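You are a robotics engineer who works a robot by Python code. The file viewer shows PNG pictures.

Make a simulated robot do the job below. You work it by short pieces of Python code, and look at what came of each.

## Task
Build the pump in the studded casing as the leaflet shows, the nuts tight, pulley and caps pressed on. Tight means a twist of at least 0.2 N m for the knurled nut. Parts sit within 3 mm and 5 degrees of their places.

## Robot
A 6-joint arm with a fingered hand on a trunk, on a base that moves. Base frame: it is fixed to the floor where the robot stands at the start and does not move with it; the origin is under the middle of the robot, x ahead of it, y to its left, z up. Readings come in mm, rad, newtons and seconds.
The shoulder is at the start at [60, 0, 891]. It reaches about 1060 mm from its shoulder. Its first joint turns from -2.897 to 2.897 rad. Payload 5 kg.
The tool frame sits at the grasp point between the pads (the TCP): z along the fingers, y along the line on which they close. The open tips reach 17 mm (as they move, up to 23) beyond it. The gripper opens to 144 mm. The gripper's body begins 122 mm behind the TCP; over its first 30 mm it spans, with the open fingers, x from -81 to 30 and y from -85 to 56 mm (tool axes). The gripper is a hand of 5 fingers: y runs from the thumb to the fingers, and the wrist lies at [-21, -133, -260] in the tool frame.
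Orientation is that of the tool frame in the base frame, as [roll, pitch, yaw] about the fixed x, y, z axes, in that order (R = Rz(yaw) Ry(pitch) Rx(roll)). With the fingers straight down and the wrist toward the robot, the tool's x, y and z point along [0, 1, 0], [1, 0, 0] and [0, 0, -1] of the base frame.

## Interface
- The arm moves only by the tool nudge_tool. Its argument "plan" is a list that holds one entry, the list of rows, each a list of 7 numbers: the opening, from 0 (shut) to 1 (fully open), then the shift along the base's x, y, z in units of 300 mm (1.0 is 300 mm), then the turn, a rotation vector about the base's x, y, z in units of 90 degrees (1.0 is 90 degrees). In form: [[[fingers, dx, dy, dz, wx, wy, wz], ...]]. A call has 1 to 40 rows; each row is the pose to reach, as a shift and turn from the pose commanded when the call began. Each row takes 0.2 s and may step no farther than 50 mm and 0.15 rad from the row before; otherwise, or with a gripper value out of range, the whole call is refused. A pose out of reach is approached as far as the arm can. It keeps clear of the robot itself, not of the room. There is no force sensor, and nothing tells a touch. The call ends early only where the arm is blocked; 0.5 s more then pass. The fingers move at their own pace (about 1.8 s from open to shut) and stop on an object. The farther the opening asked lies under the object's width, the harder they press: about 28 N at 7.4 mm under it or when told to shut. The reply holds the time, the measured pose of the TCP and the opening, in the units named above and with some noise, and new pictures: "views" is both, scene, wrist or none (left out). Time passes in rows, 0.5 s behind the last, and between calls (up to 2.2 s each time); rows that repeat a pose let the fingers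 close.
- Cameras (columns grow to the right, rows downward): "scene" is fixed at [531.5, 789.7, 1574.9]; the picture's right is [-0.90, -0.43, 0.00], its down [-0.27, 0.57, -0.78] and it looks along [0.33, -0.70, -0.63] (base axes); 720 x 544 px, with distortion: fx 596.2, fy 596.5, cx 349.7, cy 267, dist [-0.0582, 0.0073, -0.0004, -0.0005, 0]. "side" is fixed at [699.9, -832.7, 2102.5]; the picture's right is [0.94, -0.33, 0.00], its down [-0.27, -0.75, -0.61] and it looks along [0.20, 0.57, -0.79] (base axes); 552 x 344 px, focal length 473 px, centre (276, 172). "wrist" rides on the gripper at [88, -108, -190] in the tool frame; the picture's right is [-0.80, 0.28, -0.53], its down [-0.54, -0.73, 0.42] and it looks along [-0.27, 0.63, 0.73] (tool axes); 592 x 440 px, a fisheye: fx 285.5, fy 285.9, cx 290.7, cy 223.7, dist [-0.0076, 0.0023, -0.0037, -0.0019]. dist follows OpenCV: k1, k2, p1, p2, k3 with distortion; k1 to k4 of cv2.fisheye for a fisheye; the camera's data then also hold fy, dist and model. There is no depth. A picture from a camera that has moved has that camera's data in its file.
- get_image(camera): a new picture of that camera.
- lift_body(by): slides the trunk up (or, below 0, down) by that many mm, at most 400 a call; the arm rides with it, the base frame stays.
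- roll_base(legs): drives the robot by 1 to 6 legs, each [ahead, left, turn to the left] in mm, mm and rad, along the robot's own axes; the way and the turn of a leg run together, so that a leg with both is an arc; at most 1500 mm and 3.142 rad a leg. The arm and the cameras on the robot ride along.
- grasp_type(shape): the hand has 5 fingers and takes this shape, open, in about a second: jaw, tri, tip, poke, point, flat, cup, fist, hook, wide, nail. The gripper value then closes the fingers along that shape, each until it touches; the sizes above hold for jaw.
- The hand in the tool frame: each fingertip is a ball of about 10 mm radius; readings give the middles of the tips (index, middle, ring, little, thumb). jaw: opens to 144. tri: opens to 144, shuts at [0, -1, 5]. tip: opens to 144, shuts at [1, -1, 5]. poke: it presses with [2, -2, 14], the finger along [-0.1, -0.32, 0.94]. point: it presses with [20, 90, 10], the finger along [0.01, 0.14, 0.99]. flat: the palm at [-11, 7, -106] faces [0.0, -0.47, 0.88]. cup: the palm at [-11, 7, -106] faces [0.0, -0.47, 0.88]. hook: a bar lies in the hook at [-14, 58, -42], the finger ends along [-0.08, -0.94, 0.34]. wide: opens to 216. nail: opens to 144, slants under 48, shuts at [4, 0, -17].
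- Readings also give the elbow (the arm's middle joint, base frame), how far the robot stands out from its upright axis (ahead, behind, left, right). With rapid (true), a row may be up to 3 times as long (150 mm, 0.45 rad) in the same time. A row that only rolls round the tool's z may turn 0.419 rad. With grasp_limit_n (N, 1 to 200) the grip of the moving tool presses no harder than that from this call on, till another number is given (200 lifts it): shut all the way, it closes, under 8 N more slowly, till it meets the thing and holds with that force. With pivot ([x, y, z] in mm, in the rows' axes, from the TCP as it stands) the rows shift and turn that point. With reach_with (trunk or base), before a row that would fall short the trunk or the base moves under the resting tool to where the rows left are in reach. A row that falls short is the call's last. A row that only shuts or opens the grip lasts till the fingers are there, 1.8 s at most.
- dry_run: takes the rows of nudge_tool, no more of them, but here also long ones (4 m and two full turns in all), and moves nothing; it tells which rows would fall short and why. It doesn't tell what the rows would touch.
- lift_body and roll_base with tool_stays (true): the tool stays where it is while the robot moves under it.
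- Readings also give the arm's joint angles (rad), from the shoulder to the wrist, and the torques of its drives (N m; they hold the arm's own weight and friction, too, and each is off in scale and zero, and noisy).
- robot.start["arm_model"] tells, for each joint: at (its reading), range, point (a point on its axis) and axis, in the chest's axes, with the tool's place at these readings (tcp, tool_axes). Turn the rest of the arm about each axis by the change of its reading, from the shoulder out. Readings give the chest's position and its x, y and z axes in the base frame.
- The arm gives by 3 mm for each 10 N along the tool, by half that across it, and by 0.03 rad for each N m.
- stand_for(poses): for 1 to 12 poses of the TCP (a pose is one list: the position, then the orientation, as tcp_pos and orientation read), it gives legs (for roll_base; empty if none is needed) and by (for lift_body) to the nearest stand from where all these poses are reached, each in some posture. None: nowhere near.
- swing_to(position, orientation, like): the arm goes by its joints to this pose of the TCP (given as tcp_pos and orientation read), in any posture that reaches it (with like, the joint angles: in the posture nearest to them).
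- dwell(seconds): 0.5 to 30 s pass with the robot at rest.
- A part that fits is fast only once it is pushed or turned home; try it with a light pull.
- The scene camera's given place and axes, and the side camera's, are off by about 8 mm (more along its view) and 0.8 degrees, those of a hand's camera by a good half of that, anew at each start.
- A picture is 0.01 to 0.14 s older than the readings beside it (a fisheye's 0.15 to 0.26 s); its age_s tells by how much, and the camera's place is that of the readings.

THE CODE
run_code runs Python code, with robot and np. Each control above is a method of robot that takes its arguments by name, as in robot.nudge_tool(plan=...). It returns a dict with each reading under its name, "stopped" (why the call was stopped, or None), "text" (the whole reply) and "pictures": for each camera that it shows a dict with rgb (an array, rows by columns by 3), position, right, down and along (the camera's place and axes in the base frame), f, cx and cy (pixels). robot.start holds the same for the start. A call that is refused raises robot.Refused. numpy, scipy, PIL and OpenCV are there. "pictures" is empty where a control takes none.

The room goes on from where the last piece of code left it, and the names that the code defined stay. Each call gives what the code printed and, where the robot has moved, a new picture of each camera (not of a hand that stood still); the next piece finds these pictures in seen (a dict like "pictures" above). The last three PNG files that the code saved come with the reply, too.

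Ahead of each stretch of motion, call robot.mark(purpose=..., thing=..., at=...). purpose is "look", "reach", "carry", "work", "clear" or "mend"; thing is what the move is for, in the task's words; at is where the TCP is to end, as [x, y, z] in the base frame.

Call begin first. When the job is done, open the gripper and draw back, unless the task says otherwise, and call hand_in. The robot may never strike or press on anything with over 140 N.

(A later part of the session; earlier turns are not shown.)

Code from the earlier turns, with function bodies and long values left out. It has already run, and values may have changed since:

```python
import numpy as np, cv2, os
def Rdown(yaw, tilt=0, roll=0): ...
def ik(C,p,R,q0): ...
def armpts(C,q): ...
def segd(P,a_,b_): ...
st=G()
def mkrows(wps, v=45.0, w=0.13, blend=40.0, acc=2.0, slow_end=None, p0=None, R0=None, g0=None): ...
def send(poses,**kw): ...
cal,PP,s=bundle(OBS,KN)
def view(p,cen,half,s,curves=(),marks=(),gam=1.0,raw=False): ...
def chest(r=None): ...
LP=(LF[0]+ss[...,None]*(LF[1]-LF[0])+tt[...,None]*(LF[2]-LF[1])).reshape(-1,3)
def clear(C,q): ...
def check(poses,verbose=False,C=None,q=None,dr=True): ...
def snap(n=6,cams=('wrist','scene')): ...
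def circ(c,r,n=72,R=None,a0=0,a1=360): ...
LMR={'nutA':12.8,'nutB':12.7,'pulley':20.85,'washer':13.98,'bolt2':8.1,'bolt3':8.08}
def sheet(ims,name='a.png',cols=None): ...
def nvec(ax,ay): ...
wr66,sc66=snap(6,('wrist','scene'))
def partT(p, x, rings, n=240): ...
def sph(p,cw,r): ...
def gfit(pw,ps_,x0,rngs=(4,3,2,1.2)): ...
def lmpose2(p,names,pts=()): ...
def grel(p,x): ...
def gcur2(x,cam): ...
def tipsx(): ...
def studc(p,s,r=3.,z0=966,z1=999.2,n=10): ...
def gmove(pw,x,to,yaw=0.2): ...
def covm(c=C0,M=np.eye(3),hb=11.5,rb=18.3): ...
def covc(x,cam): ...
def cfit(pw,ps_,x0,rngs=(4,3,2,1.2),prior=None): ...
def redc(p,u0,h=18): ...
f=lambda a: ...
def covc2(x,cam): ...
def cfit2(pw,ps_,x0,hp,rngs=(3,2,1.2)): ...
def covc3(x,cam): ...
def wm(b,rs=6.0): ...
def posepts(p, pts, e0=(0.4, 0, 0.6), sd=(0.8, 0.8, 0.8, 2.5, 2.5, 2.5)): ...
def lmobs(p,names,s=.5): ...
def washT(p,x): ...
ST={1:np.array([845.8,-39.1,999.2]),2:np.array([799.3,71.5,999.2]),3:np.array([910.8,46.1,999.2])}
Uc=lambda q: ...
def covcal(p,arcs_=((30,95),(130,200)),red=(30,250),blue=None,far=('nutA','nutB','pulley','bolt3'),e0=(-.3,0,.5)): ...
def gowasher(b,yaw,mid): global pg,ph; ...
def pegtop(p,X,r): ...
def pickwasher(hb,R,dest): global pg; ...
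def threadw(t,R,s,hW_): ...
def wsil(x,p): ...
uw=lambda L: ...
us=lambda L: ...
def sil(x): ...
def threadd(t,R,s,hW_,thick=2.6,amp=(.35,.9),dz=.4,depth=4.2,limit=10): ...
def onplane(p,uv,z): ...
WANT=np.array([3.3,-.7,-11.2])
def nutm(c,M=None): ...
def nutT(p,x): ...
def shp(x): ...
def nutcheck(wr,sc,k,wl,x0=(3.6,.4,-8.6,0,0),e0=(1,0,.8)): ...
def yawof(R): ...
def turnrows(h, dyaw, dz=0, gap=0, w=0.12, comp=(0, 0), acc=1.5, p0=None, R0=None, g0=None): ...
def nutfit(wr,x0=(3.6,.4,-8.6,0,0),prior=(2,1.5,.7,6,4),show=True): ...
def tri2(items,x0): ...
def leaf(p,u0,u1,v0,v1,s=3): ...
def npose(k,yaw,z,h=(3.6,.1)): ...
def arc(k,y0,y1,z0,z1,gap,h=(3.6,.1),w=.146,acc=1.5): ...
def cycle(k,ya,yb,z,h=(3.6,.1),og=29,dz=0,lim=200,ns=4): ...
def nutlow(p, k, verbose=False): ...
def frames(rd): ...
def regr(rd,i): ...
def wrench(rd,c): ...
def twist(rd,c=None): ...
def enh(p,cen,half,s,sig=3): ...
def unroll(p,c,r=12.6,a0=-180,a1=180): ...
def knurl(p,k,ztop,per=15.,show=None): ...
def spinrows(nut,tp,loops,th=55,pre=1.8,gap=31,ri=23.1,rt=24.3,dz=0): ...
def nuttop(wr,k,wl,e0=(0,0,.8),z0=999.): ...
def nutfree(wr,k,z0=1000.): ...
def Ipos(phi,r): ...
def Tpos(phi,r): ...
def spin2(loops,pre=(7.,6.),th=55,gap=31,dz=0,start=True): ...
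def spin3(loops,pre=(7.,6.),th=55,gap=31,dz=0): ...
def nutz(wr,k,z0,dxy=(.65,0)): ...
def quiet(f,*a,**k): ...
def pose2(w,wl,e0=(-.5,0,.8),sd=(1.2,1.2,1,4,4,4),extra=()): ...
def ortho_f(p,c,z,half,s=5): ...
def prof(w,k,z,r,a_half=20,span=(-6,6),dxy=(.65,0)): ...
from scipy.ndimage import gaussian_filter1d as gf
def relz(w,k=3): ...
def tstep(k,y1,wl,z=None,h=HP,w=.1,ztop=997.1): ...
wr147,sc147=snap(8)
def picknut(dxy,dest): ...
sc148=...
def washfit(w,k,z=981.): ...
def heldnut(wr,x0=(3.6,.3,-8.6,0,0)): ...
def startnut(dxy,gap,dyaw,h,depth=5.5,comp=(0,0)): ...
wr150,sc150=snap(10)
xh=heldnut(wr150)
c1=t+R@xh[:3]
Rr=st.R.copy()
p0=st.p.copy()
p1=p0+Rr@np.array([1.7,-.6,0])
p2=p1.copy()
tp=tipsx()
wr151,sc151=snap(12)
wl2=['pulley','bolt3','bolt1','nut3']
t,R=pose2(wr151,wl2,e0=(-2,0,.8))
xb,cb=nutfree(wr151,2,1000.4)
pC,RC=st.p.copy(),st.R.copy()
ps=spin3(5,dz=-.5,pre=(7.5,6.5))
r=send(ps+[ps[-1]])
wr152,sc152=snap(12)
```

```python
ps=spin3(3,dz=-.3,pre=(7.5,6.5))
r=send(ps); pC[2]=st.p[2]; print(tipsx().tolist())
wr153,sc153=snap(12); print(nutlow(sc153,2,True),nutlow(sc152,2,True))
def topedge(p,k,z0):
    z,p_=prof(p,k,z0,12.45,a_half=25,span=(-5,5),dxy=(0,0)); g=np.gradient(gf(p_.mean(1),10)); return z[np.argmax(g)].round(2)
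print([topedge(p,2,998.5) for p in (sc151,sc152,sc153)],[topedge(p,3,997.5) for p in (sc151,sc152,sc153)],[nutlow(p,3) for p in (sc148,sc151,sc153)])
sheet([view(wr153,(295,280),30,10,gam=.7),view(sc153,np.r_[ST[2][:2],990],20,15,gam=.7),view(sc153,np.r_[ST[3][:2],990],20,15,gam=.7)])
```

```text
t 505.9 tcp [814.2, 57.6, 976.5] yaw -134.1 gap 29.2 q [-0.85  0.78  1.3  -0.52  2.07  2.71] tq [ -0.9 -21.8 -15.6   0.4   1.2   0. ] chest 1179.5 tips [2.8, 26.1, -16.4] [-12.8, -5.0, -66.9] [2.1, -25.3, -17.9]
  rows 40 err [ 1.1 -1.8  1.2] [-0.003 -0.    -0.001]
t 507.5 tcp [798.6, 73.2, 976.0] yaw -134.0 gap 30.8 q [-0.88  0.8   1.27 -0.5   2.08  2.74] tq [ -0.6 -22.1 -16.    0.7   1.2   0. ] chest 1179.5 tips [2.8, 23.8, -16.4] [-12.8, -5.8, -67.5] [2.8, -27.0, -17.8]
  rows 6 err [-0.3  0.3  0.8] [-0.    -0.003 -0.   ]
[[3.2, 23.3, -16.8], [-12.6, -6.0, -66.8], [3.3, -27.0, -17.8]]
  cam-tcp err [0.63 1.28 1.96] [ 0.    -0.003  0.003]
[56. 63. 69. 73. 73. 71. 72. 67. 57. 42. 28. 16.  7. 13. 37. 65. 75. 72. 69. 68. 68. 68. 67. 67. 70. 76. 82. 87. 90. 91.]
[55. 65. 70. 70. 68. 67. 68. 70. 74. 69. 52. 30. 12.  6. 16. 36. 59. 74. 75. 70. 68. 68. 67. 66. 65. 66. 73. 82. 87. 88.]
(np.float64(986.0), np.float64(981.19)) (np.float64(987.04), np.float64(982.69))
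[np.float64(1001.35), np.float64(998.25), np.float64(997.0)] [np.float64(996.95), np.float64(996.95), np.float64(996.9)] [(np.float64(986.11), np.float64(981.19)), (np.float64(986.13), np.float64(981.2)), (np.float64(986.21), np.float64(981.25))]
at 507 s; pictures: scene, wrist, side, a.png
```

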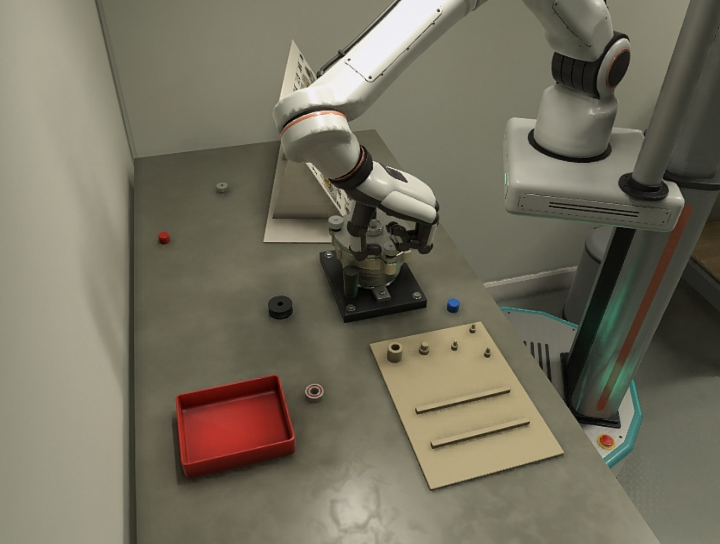

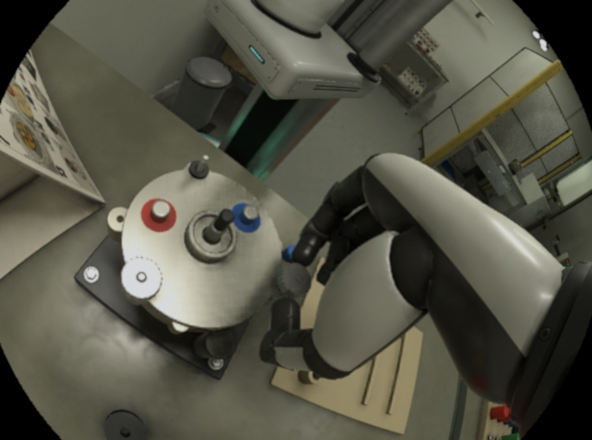

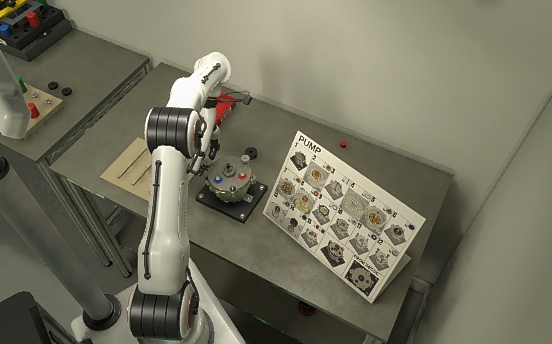

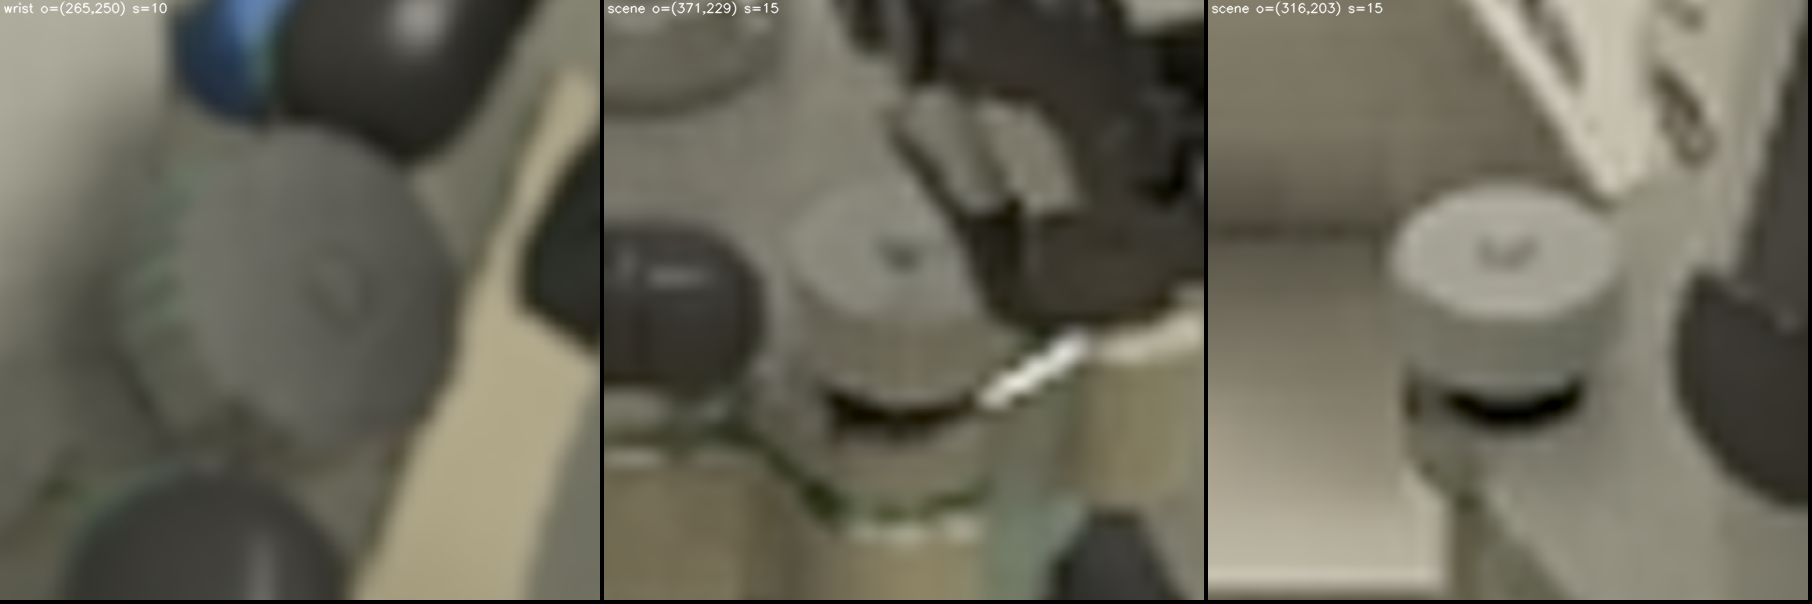

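```python
def dif(a,b,cen,half,s):
    q=dict(a); q['f32']=np.clip(128+(b['f32']-a['f32'])*3,0,255).astype(np.float32); return view(q,cen,half,s)
cen=[852,23,975]
sheet([view(sc152,cen,(48,40),6.4,gam=.7),view(sc153,cen,(48,40),6.4,gam=.7),dif(sc152,sc153,cen,(48,40),6.4),view(wr152,(210,255),(96,80),3.2,gam=.9),view(wr153,(209,255),(96,80),3.2,gam=.9),dif(sc151,sc152,cen,(48,40),6.4)],cols=3)
```

```text
at 507 s; pictures: a.png
```

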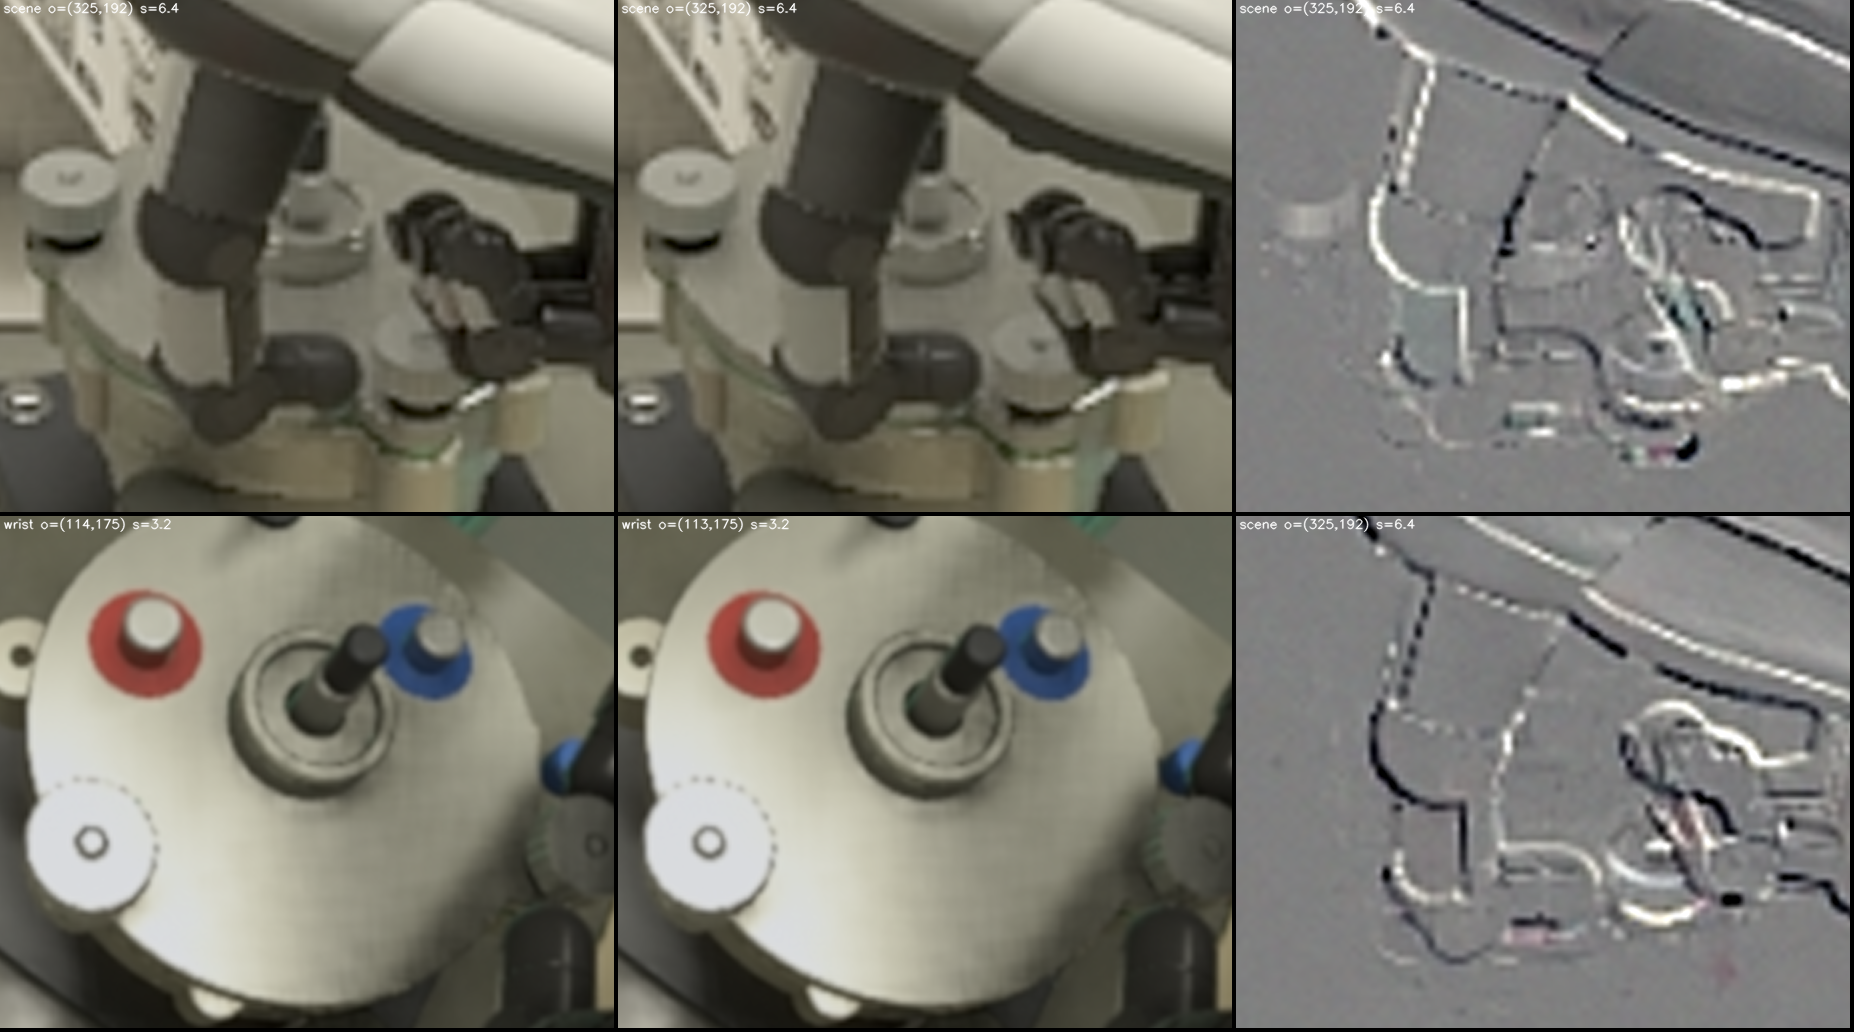

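```python
nC=np.array([1280.3,-118.3,875.5])
for yf,(y1,y2,y3) in [(-57,(-95,-57,-57)),(-57,(-90,-40,-40)),(-50,(-90,-40,-38)),(-65,(-95,-60,-50))]:
    Rg=Rdown(yf); pg=nC-Rg@WANT-[-.5,0,.6]
    ps=mkrows([(st.p+[0,0,45],None,33),(np.array([880,130,1050.]),Rdown(y1),33),(np.array([1040,140,1050.]),Rdown(y2),33),(np.array([1205,70,1015.]),Rdown(y3),33),(pg+[-15,40,70],Rg,33),(pg,Rg,33)],v=45,blend=[15,50,60,60,35],slow_end=(14,9),acc=2.5)
    print(yf,y1,y2,y3); check(ps,dr=False)
check(ps,verbose=True)
```

```text
-57 -95 -57 -57
    [1158.   90. 1025.] [-0.65  1.32  0.21 -1.44  2.26  1.01] 0.012 (149, 60, 12)
    [1193.   66. 1013.] [-0.6   1.34  0.21 -1.39  2.18  1.02] 0.018 (123, 75, 2)
n 26 min clear [18 49 -2] max dq 0.31 min|q6| 1.37 q end [-0.33  1.12  0.    0.99 -1.1   1.37  1.54]
-57 -90 -40 -40
n 28 min clear [18 52 22] max dq 0.19 min|q6| 1.37 q end [-0.33  1.12  0.    0.99 -1.1   1.37  1.54]
-50 -90 -40 -38
n 28 min clear [14 52 28] max dq 0.19 min|q6| 1.24 q end [-0.33  1.06  0.    1.09 -1.1   1.24  1.53]
-65 -95 -60 -50
n 26 min clear [19 51  4] max dq 0.22 min|q6| 1.54 q end [-0.33  1.19  0.    0.85 -1.12  1.54  1.53]
    [799.  73. 984.] [-0.88  0.79  1.26 -0.52  2.11  2.72] 0.0 (231, 132, 232)
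    [ 799.   73. 1010.] [-0.88  0.76  1.24 -0.56  2.18  2.69] 0.0 (238, 142, 232)
    [ 813.   83. 1025.] [-0.89  0.8   1.14 -0.71  2.32  2.51] 0.0 (249, 159, 220)
    [ 828.   94. 1031.] [-0.9   0.85  1.03 -0.86  2.43  2.32] 0.0 (258, 176, 208)
    [ 843.  104. 1037.] [-0.91  0.9   0.93 -1.02  2.54  2.12] 0.0 (266, 170, 199)
    [ 860.  114. 1042.] [-0.92  0.95  0.83 -1.18  2.65  1.91] 0.0 (273, 161, 179)
    [ 879.  123. 1046.] [-0.92  1.    0.74 -1.34  2.74  1.69] 0.0 (276, 151, 159)
    [ 903.  129. 1049.] [-0.91  1.04  0.66 -1.47  2.78  1.5 ] 0.0 (274, 138, 138)
    [ 932.  133. 1050.] [-0.9   1.08  0.59 -1.52  2.74  1.37] 0.0 (266, 119, 117)
    [ 965.  135. 1050.] [-0.88  1.11  0.54 -1.53  2.65  1.29] 0.0 (253, 99, 97)
    [1000.  137. 1050.] [-0.85  1.13  0.5  -1.5   2.53  1.23] 0.0 (239, 84, 78)
    [1041.  133. 1047.] [-0.81  1.14  0.48 -1.44  2.37  1.2 ] 0.0 (218, 64, 59)
    [1083.  121. 1041.] [-0.76  1.15  0.48 -1.39  2.24  1.18] 0.0 (193, 51, 42)
    [1123.  105. 1032.] [-0.7   1.17  0.47 -1.35  2.14  1.16] 0.0 (169, 51, 27)
    [1162.   88. 1024.] [-0.65  1.21  0.41 -1.33  2.08  1.11] 0.0 (151, 67, 13)
    [1196.   63. 1011.] [-0.59  1.22  0.42 -1.29  1.99  1.11] 0.0 (134, 81, 4)
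    [1219.   31.  994.] [-0.54  1.19  0.53 -1.24  1.89  1.19] 0.0 (115, 84, 4)
    [1234.   -5.  974.] [-0.49  1.15  0.65 -1.2   1.82  1.29] 0.0 (97, 81, 11)
    [1248.  -42.  955.] [-0.44  1.14  0.72 -1.18  1.76  1.36] 0.0 (83, 79, 19)
    [1261.  -76.  931.] [-0.4   1.14  0.77 -1.16  1.71  1.42] 0.0 (68, 80, 27)
    [1269.  -96.  906.] [-0.37  1.16  0.81 -1.14  1.64  1.47] 0.0 (49, 80, 33)
    [1273. -107.  888.] [-0.35  1.17  0.83 -1.13  1.6   1.5 ] 0.0 (37, 82, 37)
    [1275. -113.  877.] [-0.35  1.18  0.84 -1.12  1.57  1.51] 0.0 (28, 85, 39)
    [1277. -117.  870.] [-0.34  1.19  0.84 -1.12  1.55  1.52] 0.0 (23, 87, 41)
    [1278. -119.  865.] [-0.34  1.19  0.84 -1.12  1.54  1.53] 0.0 (20, 88, 42)
    [1278. -120.  864.] [-0.33  1.19  0.85 -1.12  1.54  1.53] 0.0 (19, 89, 42)
n 26 min clear [19 51  4] max dq 0.22 min|q6| 1.54 q end [-0.33  1.19  0.    0.85 -1.12  1.54  1.53]
every row is in reach
at 507 s; pictures: scene, wrist, side
```

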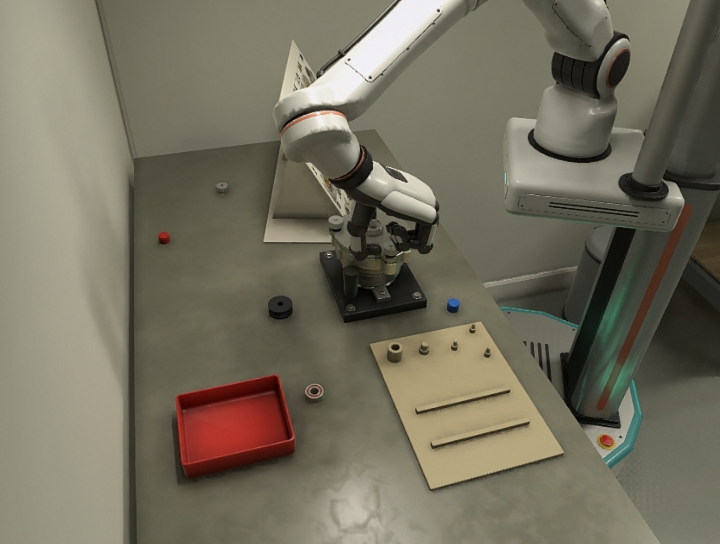

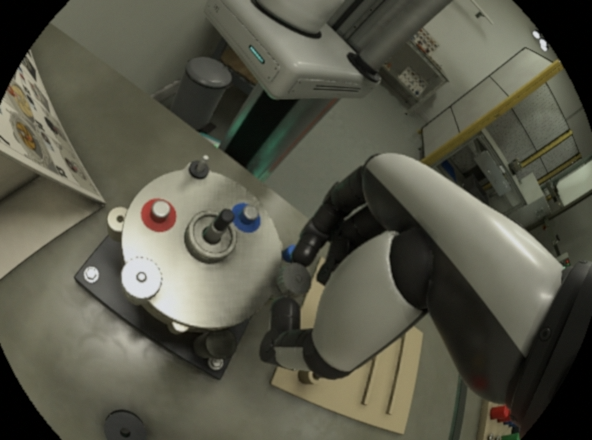

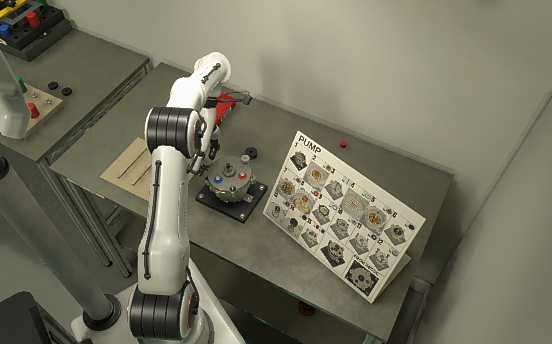

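```python
for n in (12,19,64,65,66):
    w=globals().get(f'wr{n}'); rd=w['rd']; C_=np.eye(4); C_[:3,:3]=np.array(rd['chest axes']).T; C_[:3,3]=rd['chest position']; print(n,np.round(rd['tcp_pos']),clear(C_,np.array(rd['joint angles'])))
C=chest(); q=np.array([-0.33,1.12,0,.99,-1.1,1.37,1.54])
for yaw in (-45,-52,-57,-62,-70,-80):
    for tilt in (0,):
        Rg=Rdown(yaw,tilt); q2,e=ik(C,nC-Rg@WANT-[0,0,.6],Rg,q); A=armpts(C,q2)
        print(yaw,round(e,3),clear(C,q2),round(segd(LP,A['fa'],A['wr'])),round(np.linalg.norm(LP-A['wr'],axis=1).min()),round(segd(LP,A['wr'],A['fl'])),{k:v.round() for k,v in A.items()})
sheet([view(sc66,(270,110),(130,105),3.5,gam=.9),view(globals()['sd64'],(280,150),(90,72),5,gam=.9)])
```

```text
12 [1196.    3.  863.] (26, 65, 38)
19 [1198.    8.  865.] (30, 67, 35)
64 [1366. -179.  879.] (34, 95, 65)
65 [1367. -176.  866.] (24, 99, 65)
66 [1366. -177.  875.] (30, 97, 65)
-45 0.0 (11, 62, 76) 51 91 91 {'sh': array([ 602., -418., 1180.]), 'el': array([ 871., -239., 1329.]), 'fa': array([ 979., -168., 1285.]), 'wr': array([1169.,  -42., 1124.]), 'fl': array([1199.,  -72., 1068.]), 'tcp': array([1278., -121.,  864.])}
-52 0.0 (15, 70, 63) 55 106 106 {'sh': array([ 602., -418., 1180.]), 'el': array([ 875., -234., 1313.]), 'fa': array([ 985., -160., 1275.]), 'wr': array([1179.,  -29., 1124.]), 'fl': array([1205.,  -62., 1068.]), 'tcp': array([1278., -121.,  864.])}
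-57 0.0 (17, 77, 55) 57 117 117 {'sh': array([ 602., -418., 1180.]), 'el': array([ 879., -230., 1300.]), 'fa': array([ 989., -155., 1266.]), 'wr': array([1187.,  -20., 1124.]), 'fl': array([1210.,  -56., 1068.]), 'tcp': array([1278., -121.,  864.])}
-62 0.0 (19, 84, 47) 59 128 128 {'sh': array([ 602., -418., 1180.]), 'el': array([ 883., -227., 1285.]), 'fa': array([ 994., -151., 1257.]), 'wr': array([1196.,  -13., 1124.]), 'fl': array([1216.,  -50., 1068.]), 'tcp': array([1278., -120.,  864.])}
-70 0.0 (18, 96, 36) 58 147 146 {'sh': array([ 602., -418., 1180.]), 'el': array([ 889., -222., 1255.]), 'fa': array([1001., -146., 1238.]), 'wr': array([1212.,   -2., 1124.]), 'fl': array([1226.,  -42., 1068.]), 'tcp': array([1277., -120.,  864.])}
-80 0.0 (2, 111, 25) 42 170 167 {'sh': array([ 602., -418., 1180.]), 'el': array([ 897., -219., 1194.]), 'fa': array([1010., -143., 1197.]), 'wr': array([1233.,    8., 1124.]), 'fl': array([1240.,  -33., 1068.]), 'tcp': array([1277., -120.,  864.])}
at 507 s; pictures: a.png
```

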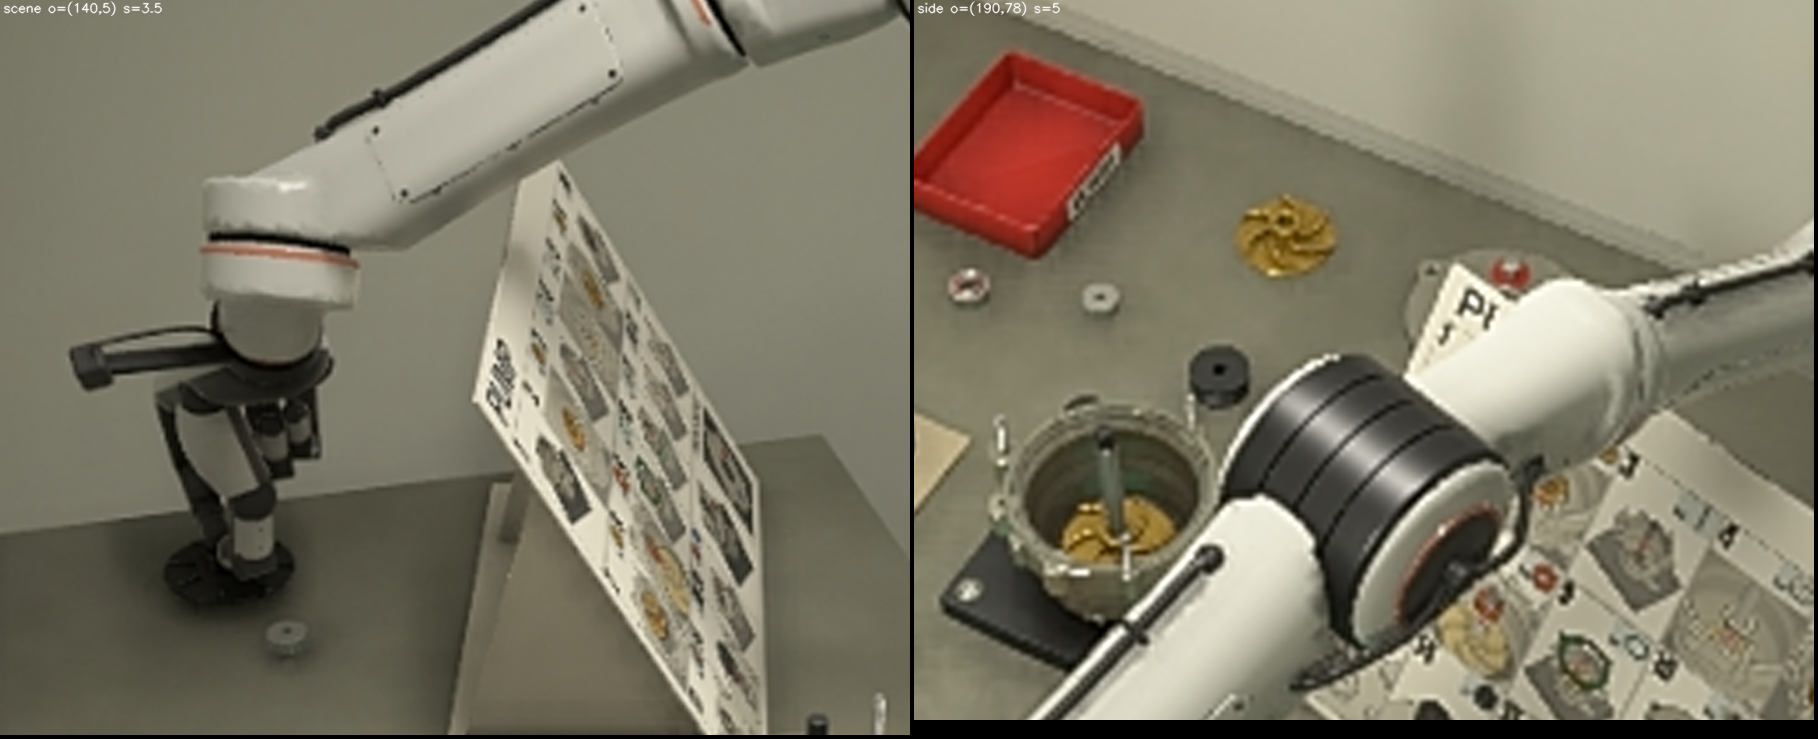

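```python
def Cof(rd): C_=np.eye(4); C_[:3,:3]=np.array(rd['chest axes']).T; C_[:3,3]=rd['chest position']; return C_
rd=wr66['rd']; A=armpts(Cof(rd),np.array(rd['joint angles'])); print(np.round(rd['joint angles'],2))
ts=np.linspace(0,1,21); seg=A['fa']+ts[:,None]*(A['wr']-A['fa']); d=np.array([np.linalg.norm(LP-s,axis=1).min() for s in seg]); i=d.argmin(); lp=LP[np.linalg.norm(LP-seg[i],axis=1).argmin()]; print('t',ts[i],d[i],lp.round())
q2,e=ik(C,nC-Rdown(-60)@WANT-[0,0,.6],Rdown(-60),q); A2=armpts(C,q2); seg2=A2['fa']+ts[:,None]*(A2['wr']-A2['fa']); d2=np.array([np.linalg.norm(LP-s,axis=1).min() for s in seg2]); print('t',ts[d2.argmin()],d2.min(),q2.round(2))
sheet([view(sc66,(270,110),(130,105),4.5,[seg,sph(sc66,seg[i],40),sph(sc66,seg[d2.argmin()],40)],marks=[lp],gam=.9)])
```

```text
[-0.18  1.11  0.    0.98 -1.03  1.02  1.25]
t 0.6000000000000001 69.6521410871787 [1133. -174. 1127.]
t 0.6000000000000001 58.48166207142836 [-0.33  1.14  0.    0.94 -1.11  1.43  1.54]
at 507 s; pictures: a.png
```

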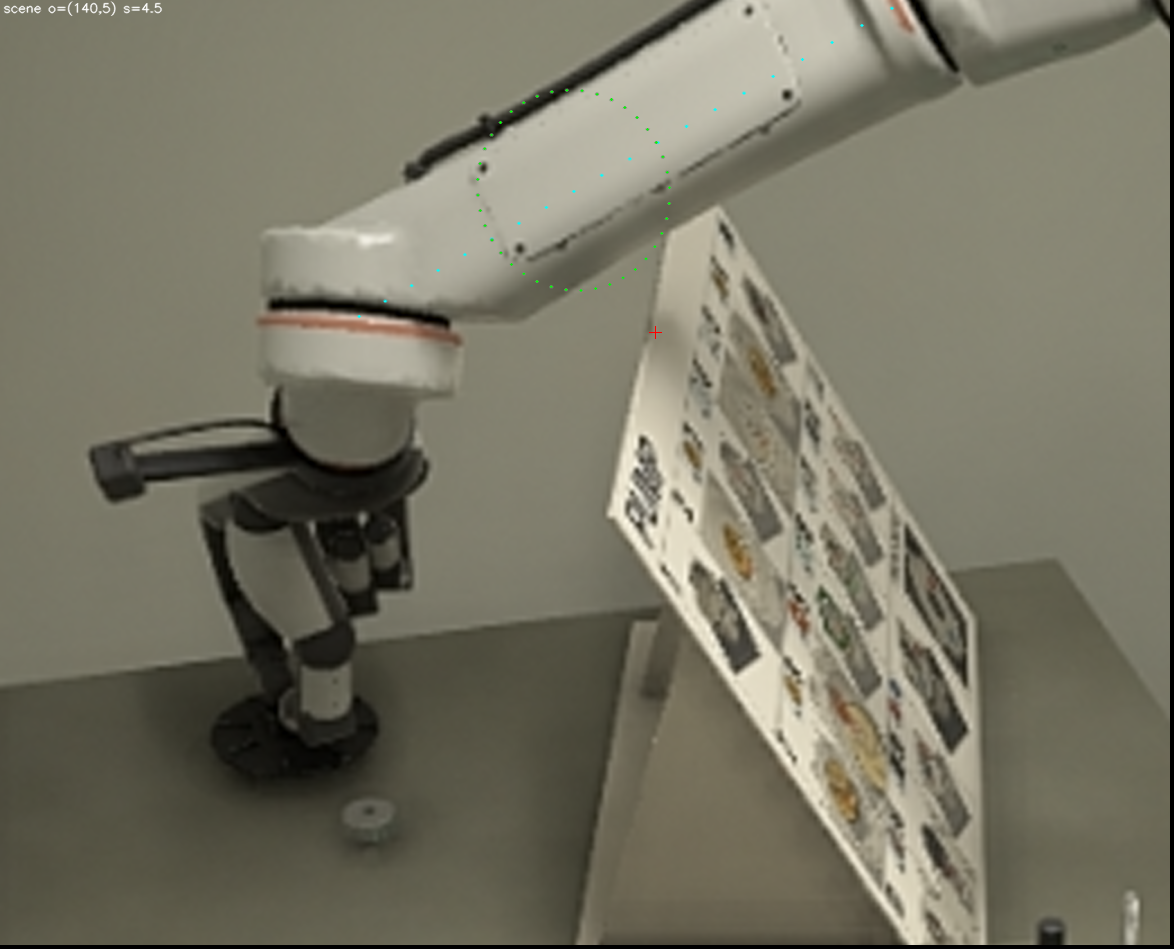

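```python
Rg=Rdown(-60); pg=nC-Rg@WANT-[-.5,0,.6]
ps=mkrows([(st.p+[0,0,42],None,33),(np.array([880,135,1030.]),Rdown(-88),33),(np.array([1040,140,1035.]),Rdown(-42),33),(np.array([1200,65,1005.]),Rdown(-38),33),(pg+[-12,35,70],Rg,33),(pg,Rg,33)],v=45,w=.14,blend=[15,50,60,60,35],slow_end=(14,9),acc=2.5)
check(ps)
robot.mark(purpose="reach",thing="knurled nut",at=list(pg))
r=send(ps+[ps[-1]],grasp_limit_n=20)
wr154,sc154=snap(8); print(tipsx().tolist())
sheet([view(wr154,(290,283),30,10,gam=.6),view(wr147,(290,283),30,10,gam=.6),view(wr154,(290,283),30,10,nutm(nC),gam=.6)])
```

```text
n 27 min clear [19 50 29] max dq 0.19 min|q6| 1.43 q end [-0.33  1.14  0.    0.94 -1.11  1.43  1.54]
every row is in reach
t 513.2 tcp [1278.3, -120.1, 863.3] yaw -60.0 gap 32.5 q [-0.34  1.14  0.94 -1.11  1.44  1.54] tq [ -0.3 -26.1 -18.2  -1.8  -0.2   0. ] chest 1179.8 tips [3.1, 27.5, -15.8] [-13.7, -4.6, -67.0] [3.1, -28.0, -17.5]
  rows 28 err [ 0.   0.5 -0.4] [-0.006  0.001 -0.001]
  cam-tcp err [1.06 0.99 1.04] [-0.004  0.001  0.003]
[[3.2, 27.8, -16.3], [-12.7, -4.5, -67.3], [3.0, -27.8, -18.3]]
at 513 s; pictures: scene, wrist, side, a.png
```

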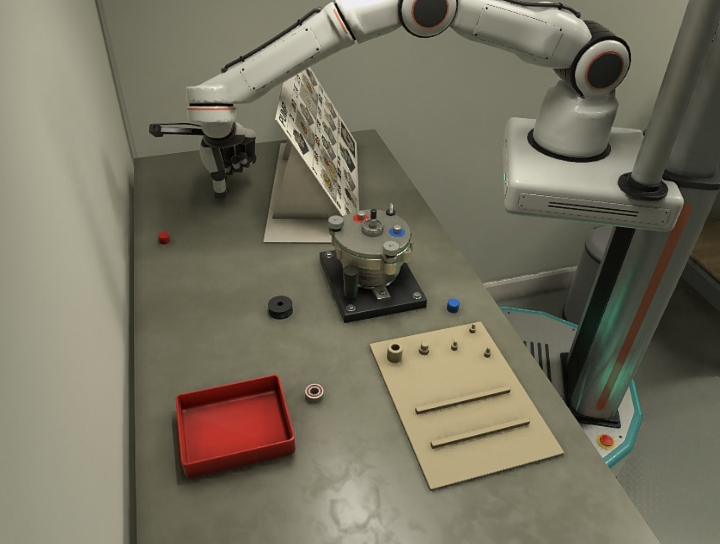

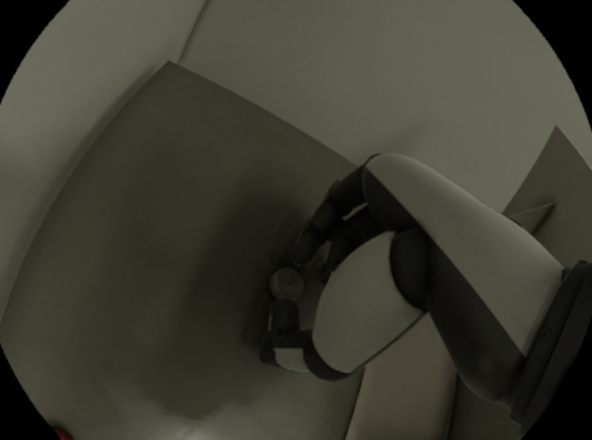

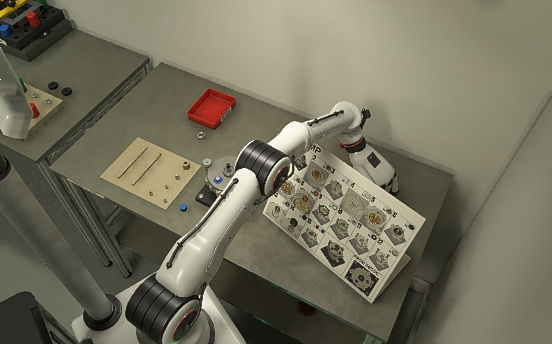

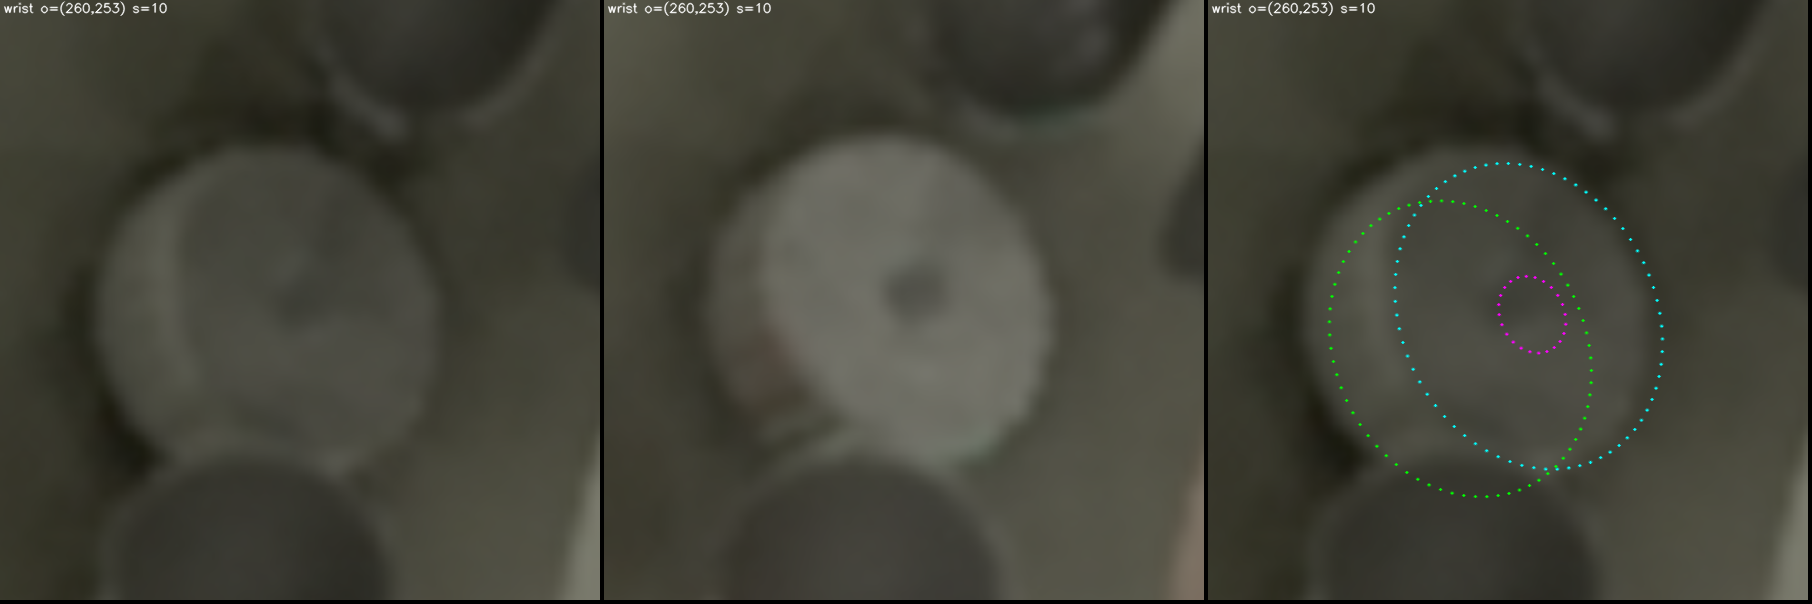

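```python
Rr=st.R.copy(); pg=st.p+Rr@np.array([.4,-.3,.5])
r=send([(pg,Rr,27),(pg,Rr,22)]+[(pg,Rr,0)]*5,grasp_limit_n=26)
tp=tipsx(); dd=np.linalg.norm(tp[0]-tp[2]); print(tp.tolist(),dd)
ph,Rg=npose(1,30,1008.7,(3.6,.0))
if 37<dd<45:
    robot.mark(purpose="carry",thing="knurled nut",at=list(npose(1,-8,990)[0]))
    r=send(mkrows([(pg+[0,0,14],Rr,0)],v=4,acc=1.2))
    tp=tipsx(); dd=np.linalg.norm(tp[0]-tp[2]); print(tp.tolist(),dd)
ps=mkrows([(pg+[-12,35,75],Rdown(-56),0),(np.array([1195,65,1005.]),Rdown(-33),0),(np.array([1030,130,1045.]),Rdown(-10),0),(np.array([900,60,1055.]),Rdown(10),0),(ph+[0,0,44],Rg,0),(ph,Rg,0)],v=38,blend=[35,60,60,45,22],slow_end=(10,7),acc=2.5)
check(ps,verbose=True)
```

```text
t 515.9 tcp [1279.1, -121.1, 865.4] yaw -60.0 gap 18.7 q [-0.34  1.14  0.94 -1.11  1.44  1.54] tq [  0.5 -25.3 -17.5  -1.6  -0.1  -0. ] chest 1179.8 tips [3.9, 19.4, -16.3] [-12.6, -4.8, -76.1] [3.0, -20.6, -18.3]
  rows 7 err [ 0.6 -1.   2.2] [-0.005 -0.001 -0.001]
[[4.2, 19.7, -15.8], [-11.8, -4.6, -76.8], [3.6, -21.1, -17.8]] 40.85339643163099
t 517.4 tcp [1279.8, -120.3, 877.5] yaw -60.0 gap 17.0 q [-0.34  1.12  0.94 -1.11  1.46  1.52] tq [ -0.2 -26.3 -19.   -1.9  -0.1   0. ] chest 1179.8 tips [4.2, 18.9, -16.3] [-12.7, -2.1, -81.9] [3.2, -21.4, -17.2]
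  rows 5 err [ 1.3 -0.2  0.3] [-0.006  0.001 -0.001]
[[4.2, 19.7, -15.8], [-11.4, -3.2, -81.8], [3.6, -21.1, -16.8]] 40.8166632639171
    [1277. -117.  883.] [-0.34  1.11  0.95 -1.11  1.46  1.52] 0.0 (34, 75, 48)
    [1274. -106.  902.] [-0.36  1.08  0.95 -1.11  1.48  1.49] 0.0 (47, 70, 46)
    [1266.  -86.  930.] [-0.38  1.04  0.96 -1.12  1.5   1.44] 0.0 (67, 67, 43)
    [1254.  -59.  950.] [-0.42  1.01  0.97 -1.12  1.5   1.4 ] 0.0 (81, 65, 41)
    [1239.  -28.  964.] [-0.47  0.98  0.97 -1.12  1.49  1.37] 0.0 (79, 62, 40)
    [1225.    3.  977.] [-0.51  0.97  0.97 -1.12  1.48  1.33] 0.0 (79, 62, 41)
    [1209.   33.  991.] [-0.55  0.95  0.97 -1.11  1.47  1.29] 0.0 (87, 63, 43)
    [1186.   59. 1003.] [-0.6   0.91  1.01 -1.1   1.44  1.27] 0.0 (96, 61, 54)
    [1158.   79. 1014.] [-0.64  0.85  1.09 -1.09  1.39  1.27] 0.0 (106, 56, 74)
    [1125.   93. 1022.] [-0.69  0.78  1.19 -1.08  1.33  1.28] 0.0 (117, 48, 100)
    [1092.  106. 1030.] [-0.73  0.71  1.28 -1.08  1.29  1.29] 0.0 (134, 45, 127)
    [1058.  116. 1038.] [-0.78  0.65  1.36 -1.07  1.24  1.29] 0.0 (154, 45, 144)
    [1022.  117. 1044.] [-0.82  0.56  1.48 -1.06  1.17  1.3 ] 0.0 (171, 48, 168)
    [ 987.  106. 1048.] [-0.86  0.46  1.62 -1.06  1.09  1.32] 0.0 (186, 50, 198)
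    [ 955.   89. 1051.] [-0.88  0.36  1.77 -1.06  1.01  1.34] 0.0 (200, 54, 232)
    [ 923.   71. 1053.] [-0.91  0.26  1.9  -1.06  0.94  1.34] 0.0 (218, 65, 266)
    [ 897.   46. 1054.] [-0.93  0.15  2.04 -1.06  0.85  1.33] 0.0 (234, 74, 300)
    [ 877.   16. 1054.] [-0.92  0.04  2.19 -1.05  0.75  1.29] 0.0 (247, 81, 333)
    [ 860.  -16. 1053.] [-0.89 -0.08  2.32 -1.02  0.65  1.21] 0.0 (261, 88, 363)
    [ 849.  -38. 1046.] [-0.87 -0.15  2.41 -0.99  0.57  1.17] 0.0 (270, 91, 384)
    [ 847.  -42. 1031.] [-0.87 -0.14  2.44 -1.05  0.52  1.24] 0.0 (264, 86, 388)
    [ 847.  -42. 1021.] [-0.87 -0.11  2.45 -1.09  0.5   1.3 ] 0.0 (259, 82, 388)
    [ 847.  -42. 1014.] [-0.87 -0.1   2.45 -1.13  0.49  1.35] 0.0 (256, 79, 388)
    [ 847.  -42. 1010.] [-0.87 -0.09  2.45 -1.15  0.48  1.38] 0.0 (254, 78, 388)
    [ 847.  -42. 1009.] [-0.87 -0.09  2.46 -1.16  0.47  1.39] 0.0 (253, 77, 388)
n 25 min clear [34 45 40] max dq 0.14 min|q6| 0.47 q end [-0.87 -0.09  0.    2.46 -1.16  0.47  1.39]
every row is in reach
at 517 s; pictures: scene, wrist, side
```

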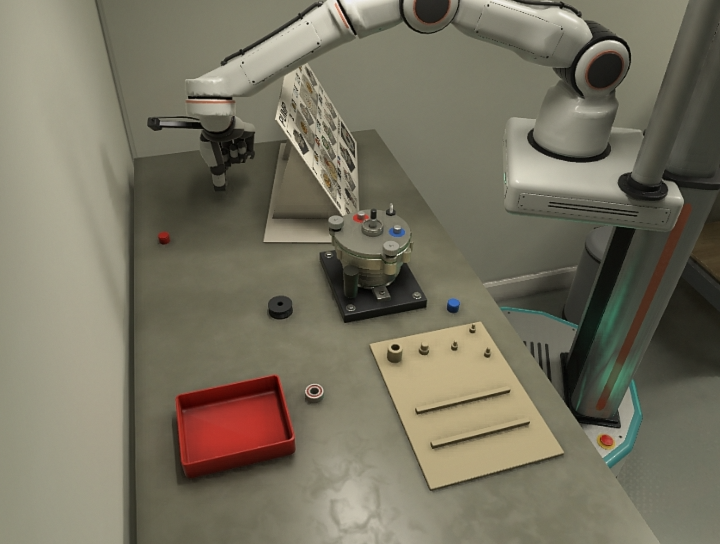

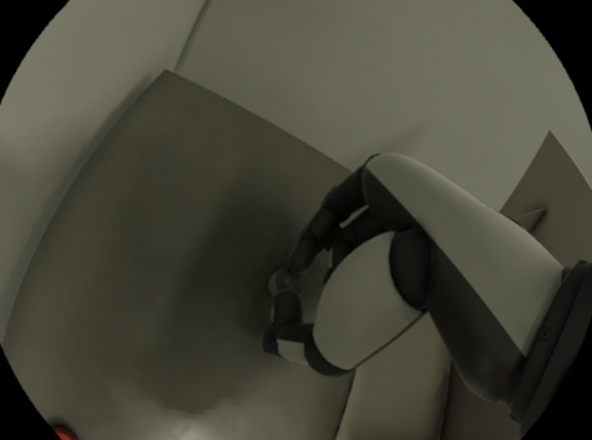

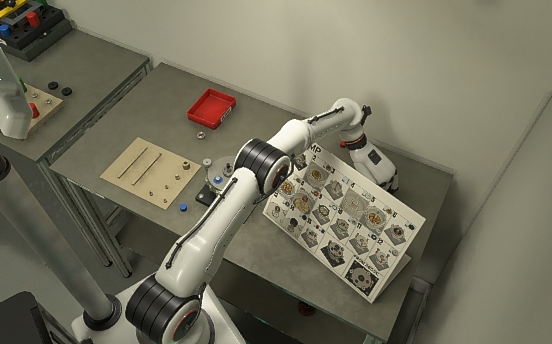

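```python
r=send(ps+[ps[-1]],grasp_limit_n=26)
tp=tipsx(); print(tp.tolist(),np.linalg.norm(tp[0]-tp[2]))
wr155,sc155=snap(12)
PP['nut3'][2]=997.; PP['nut2']=np.r_[ST[2][:2]+[-.1,-.2],997.]; LMR['nut2']=12.45
wl1=['pulley','bolt2','nut2','nut3','blue']
t,R=pose2(wr155,wl1,e0=(1,-.3,.8)); print('stud in tool',R.T@(ST[1]-t))
xh=heldnut(wr155); print('bottom',xh[:3]-14.5*nvec(xh[3],xh[4])); c1=t+R@xh[:3]; xw=washfit(wr155,1)
cv=partT(wr155,xh,[(0,12.35),(0,3.15),(11.3,12.7)])
sheet([view(wr155,c1-[0,0,10],32,10,cv+[circ(np.r_[ST[1][:2],981],8.75),circ(np.r_[ST[1][:2],978.4],8.75)]+studc(wr155,ST[1],z0=981),gam=.7),view(sc155,c1-[0,0,14],18,17.5,gam=.7),view(sc155,c1-[0,0,14],18,17.5,cv+studc(sc155,ST[1],z0=981),gam=.7)])
```

```text
t 523.6 tcp [846.0, -41.8, 1008.9] yaw 30.0 gap 17.1 q [-0.86 -0.08  2.45 -1.15  0.47  1.37] tq [ -0.1  -9.8 -19.   -0.8  -0.5   0. ] chest 1179.8 tips [4.2, 18.9, -16.3] [-11.9, -2.8, -84.1] [3.2, -21.4, -17.2]
  rows 26 err [-0.6  0.1  0.2] [-0.     0.003 -0.   ]
[[3.5, 19.8, -16.3], [-12.2, -3.1, -84.3], [2.8, -21.0, -17.3]] 40.81825571971443
  cam-tcp err [0.06 0.95 0.98] [-0.002  0.002  0.002]
dp [-0.13 -0.45 -0.89  1.85 -0.44  1.11] res [[-0.1, -0.2], [0.1, 0.1], [-0.0, 0.0], [-0.1, 0.2], [-0.0, -0.2]] true-cmd [-0.07  0.5   0.09]
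stud in tool [2.359 0.538 9.591]
fit [ 3.86 -0.19 -8.68  6.7   0.1 ] +- [0.09 0.11 0.17 0.9  1.26] n [24, 10, 60] med 0.078
bottom [ 2.169 -0.216  5.725]
fit [845.58 -40.06   8.94] +- [0.17 0.11 0.13] n [41] med 0.095
scaled 0.9937238493723849
at 524 s; pictures: scene, wrist, side, a.png
```

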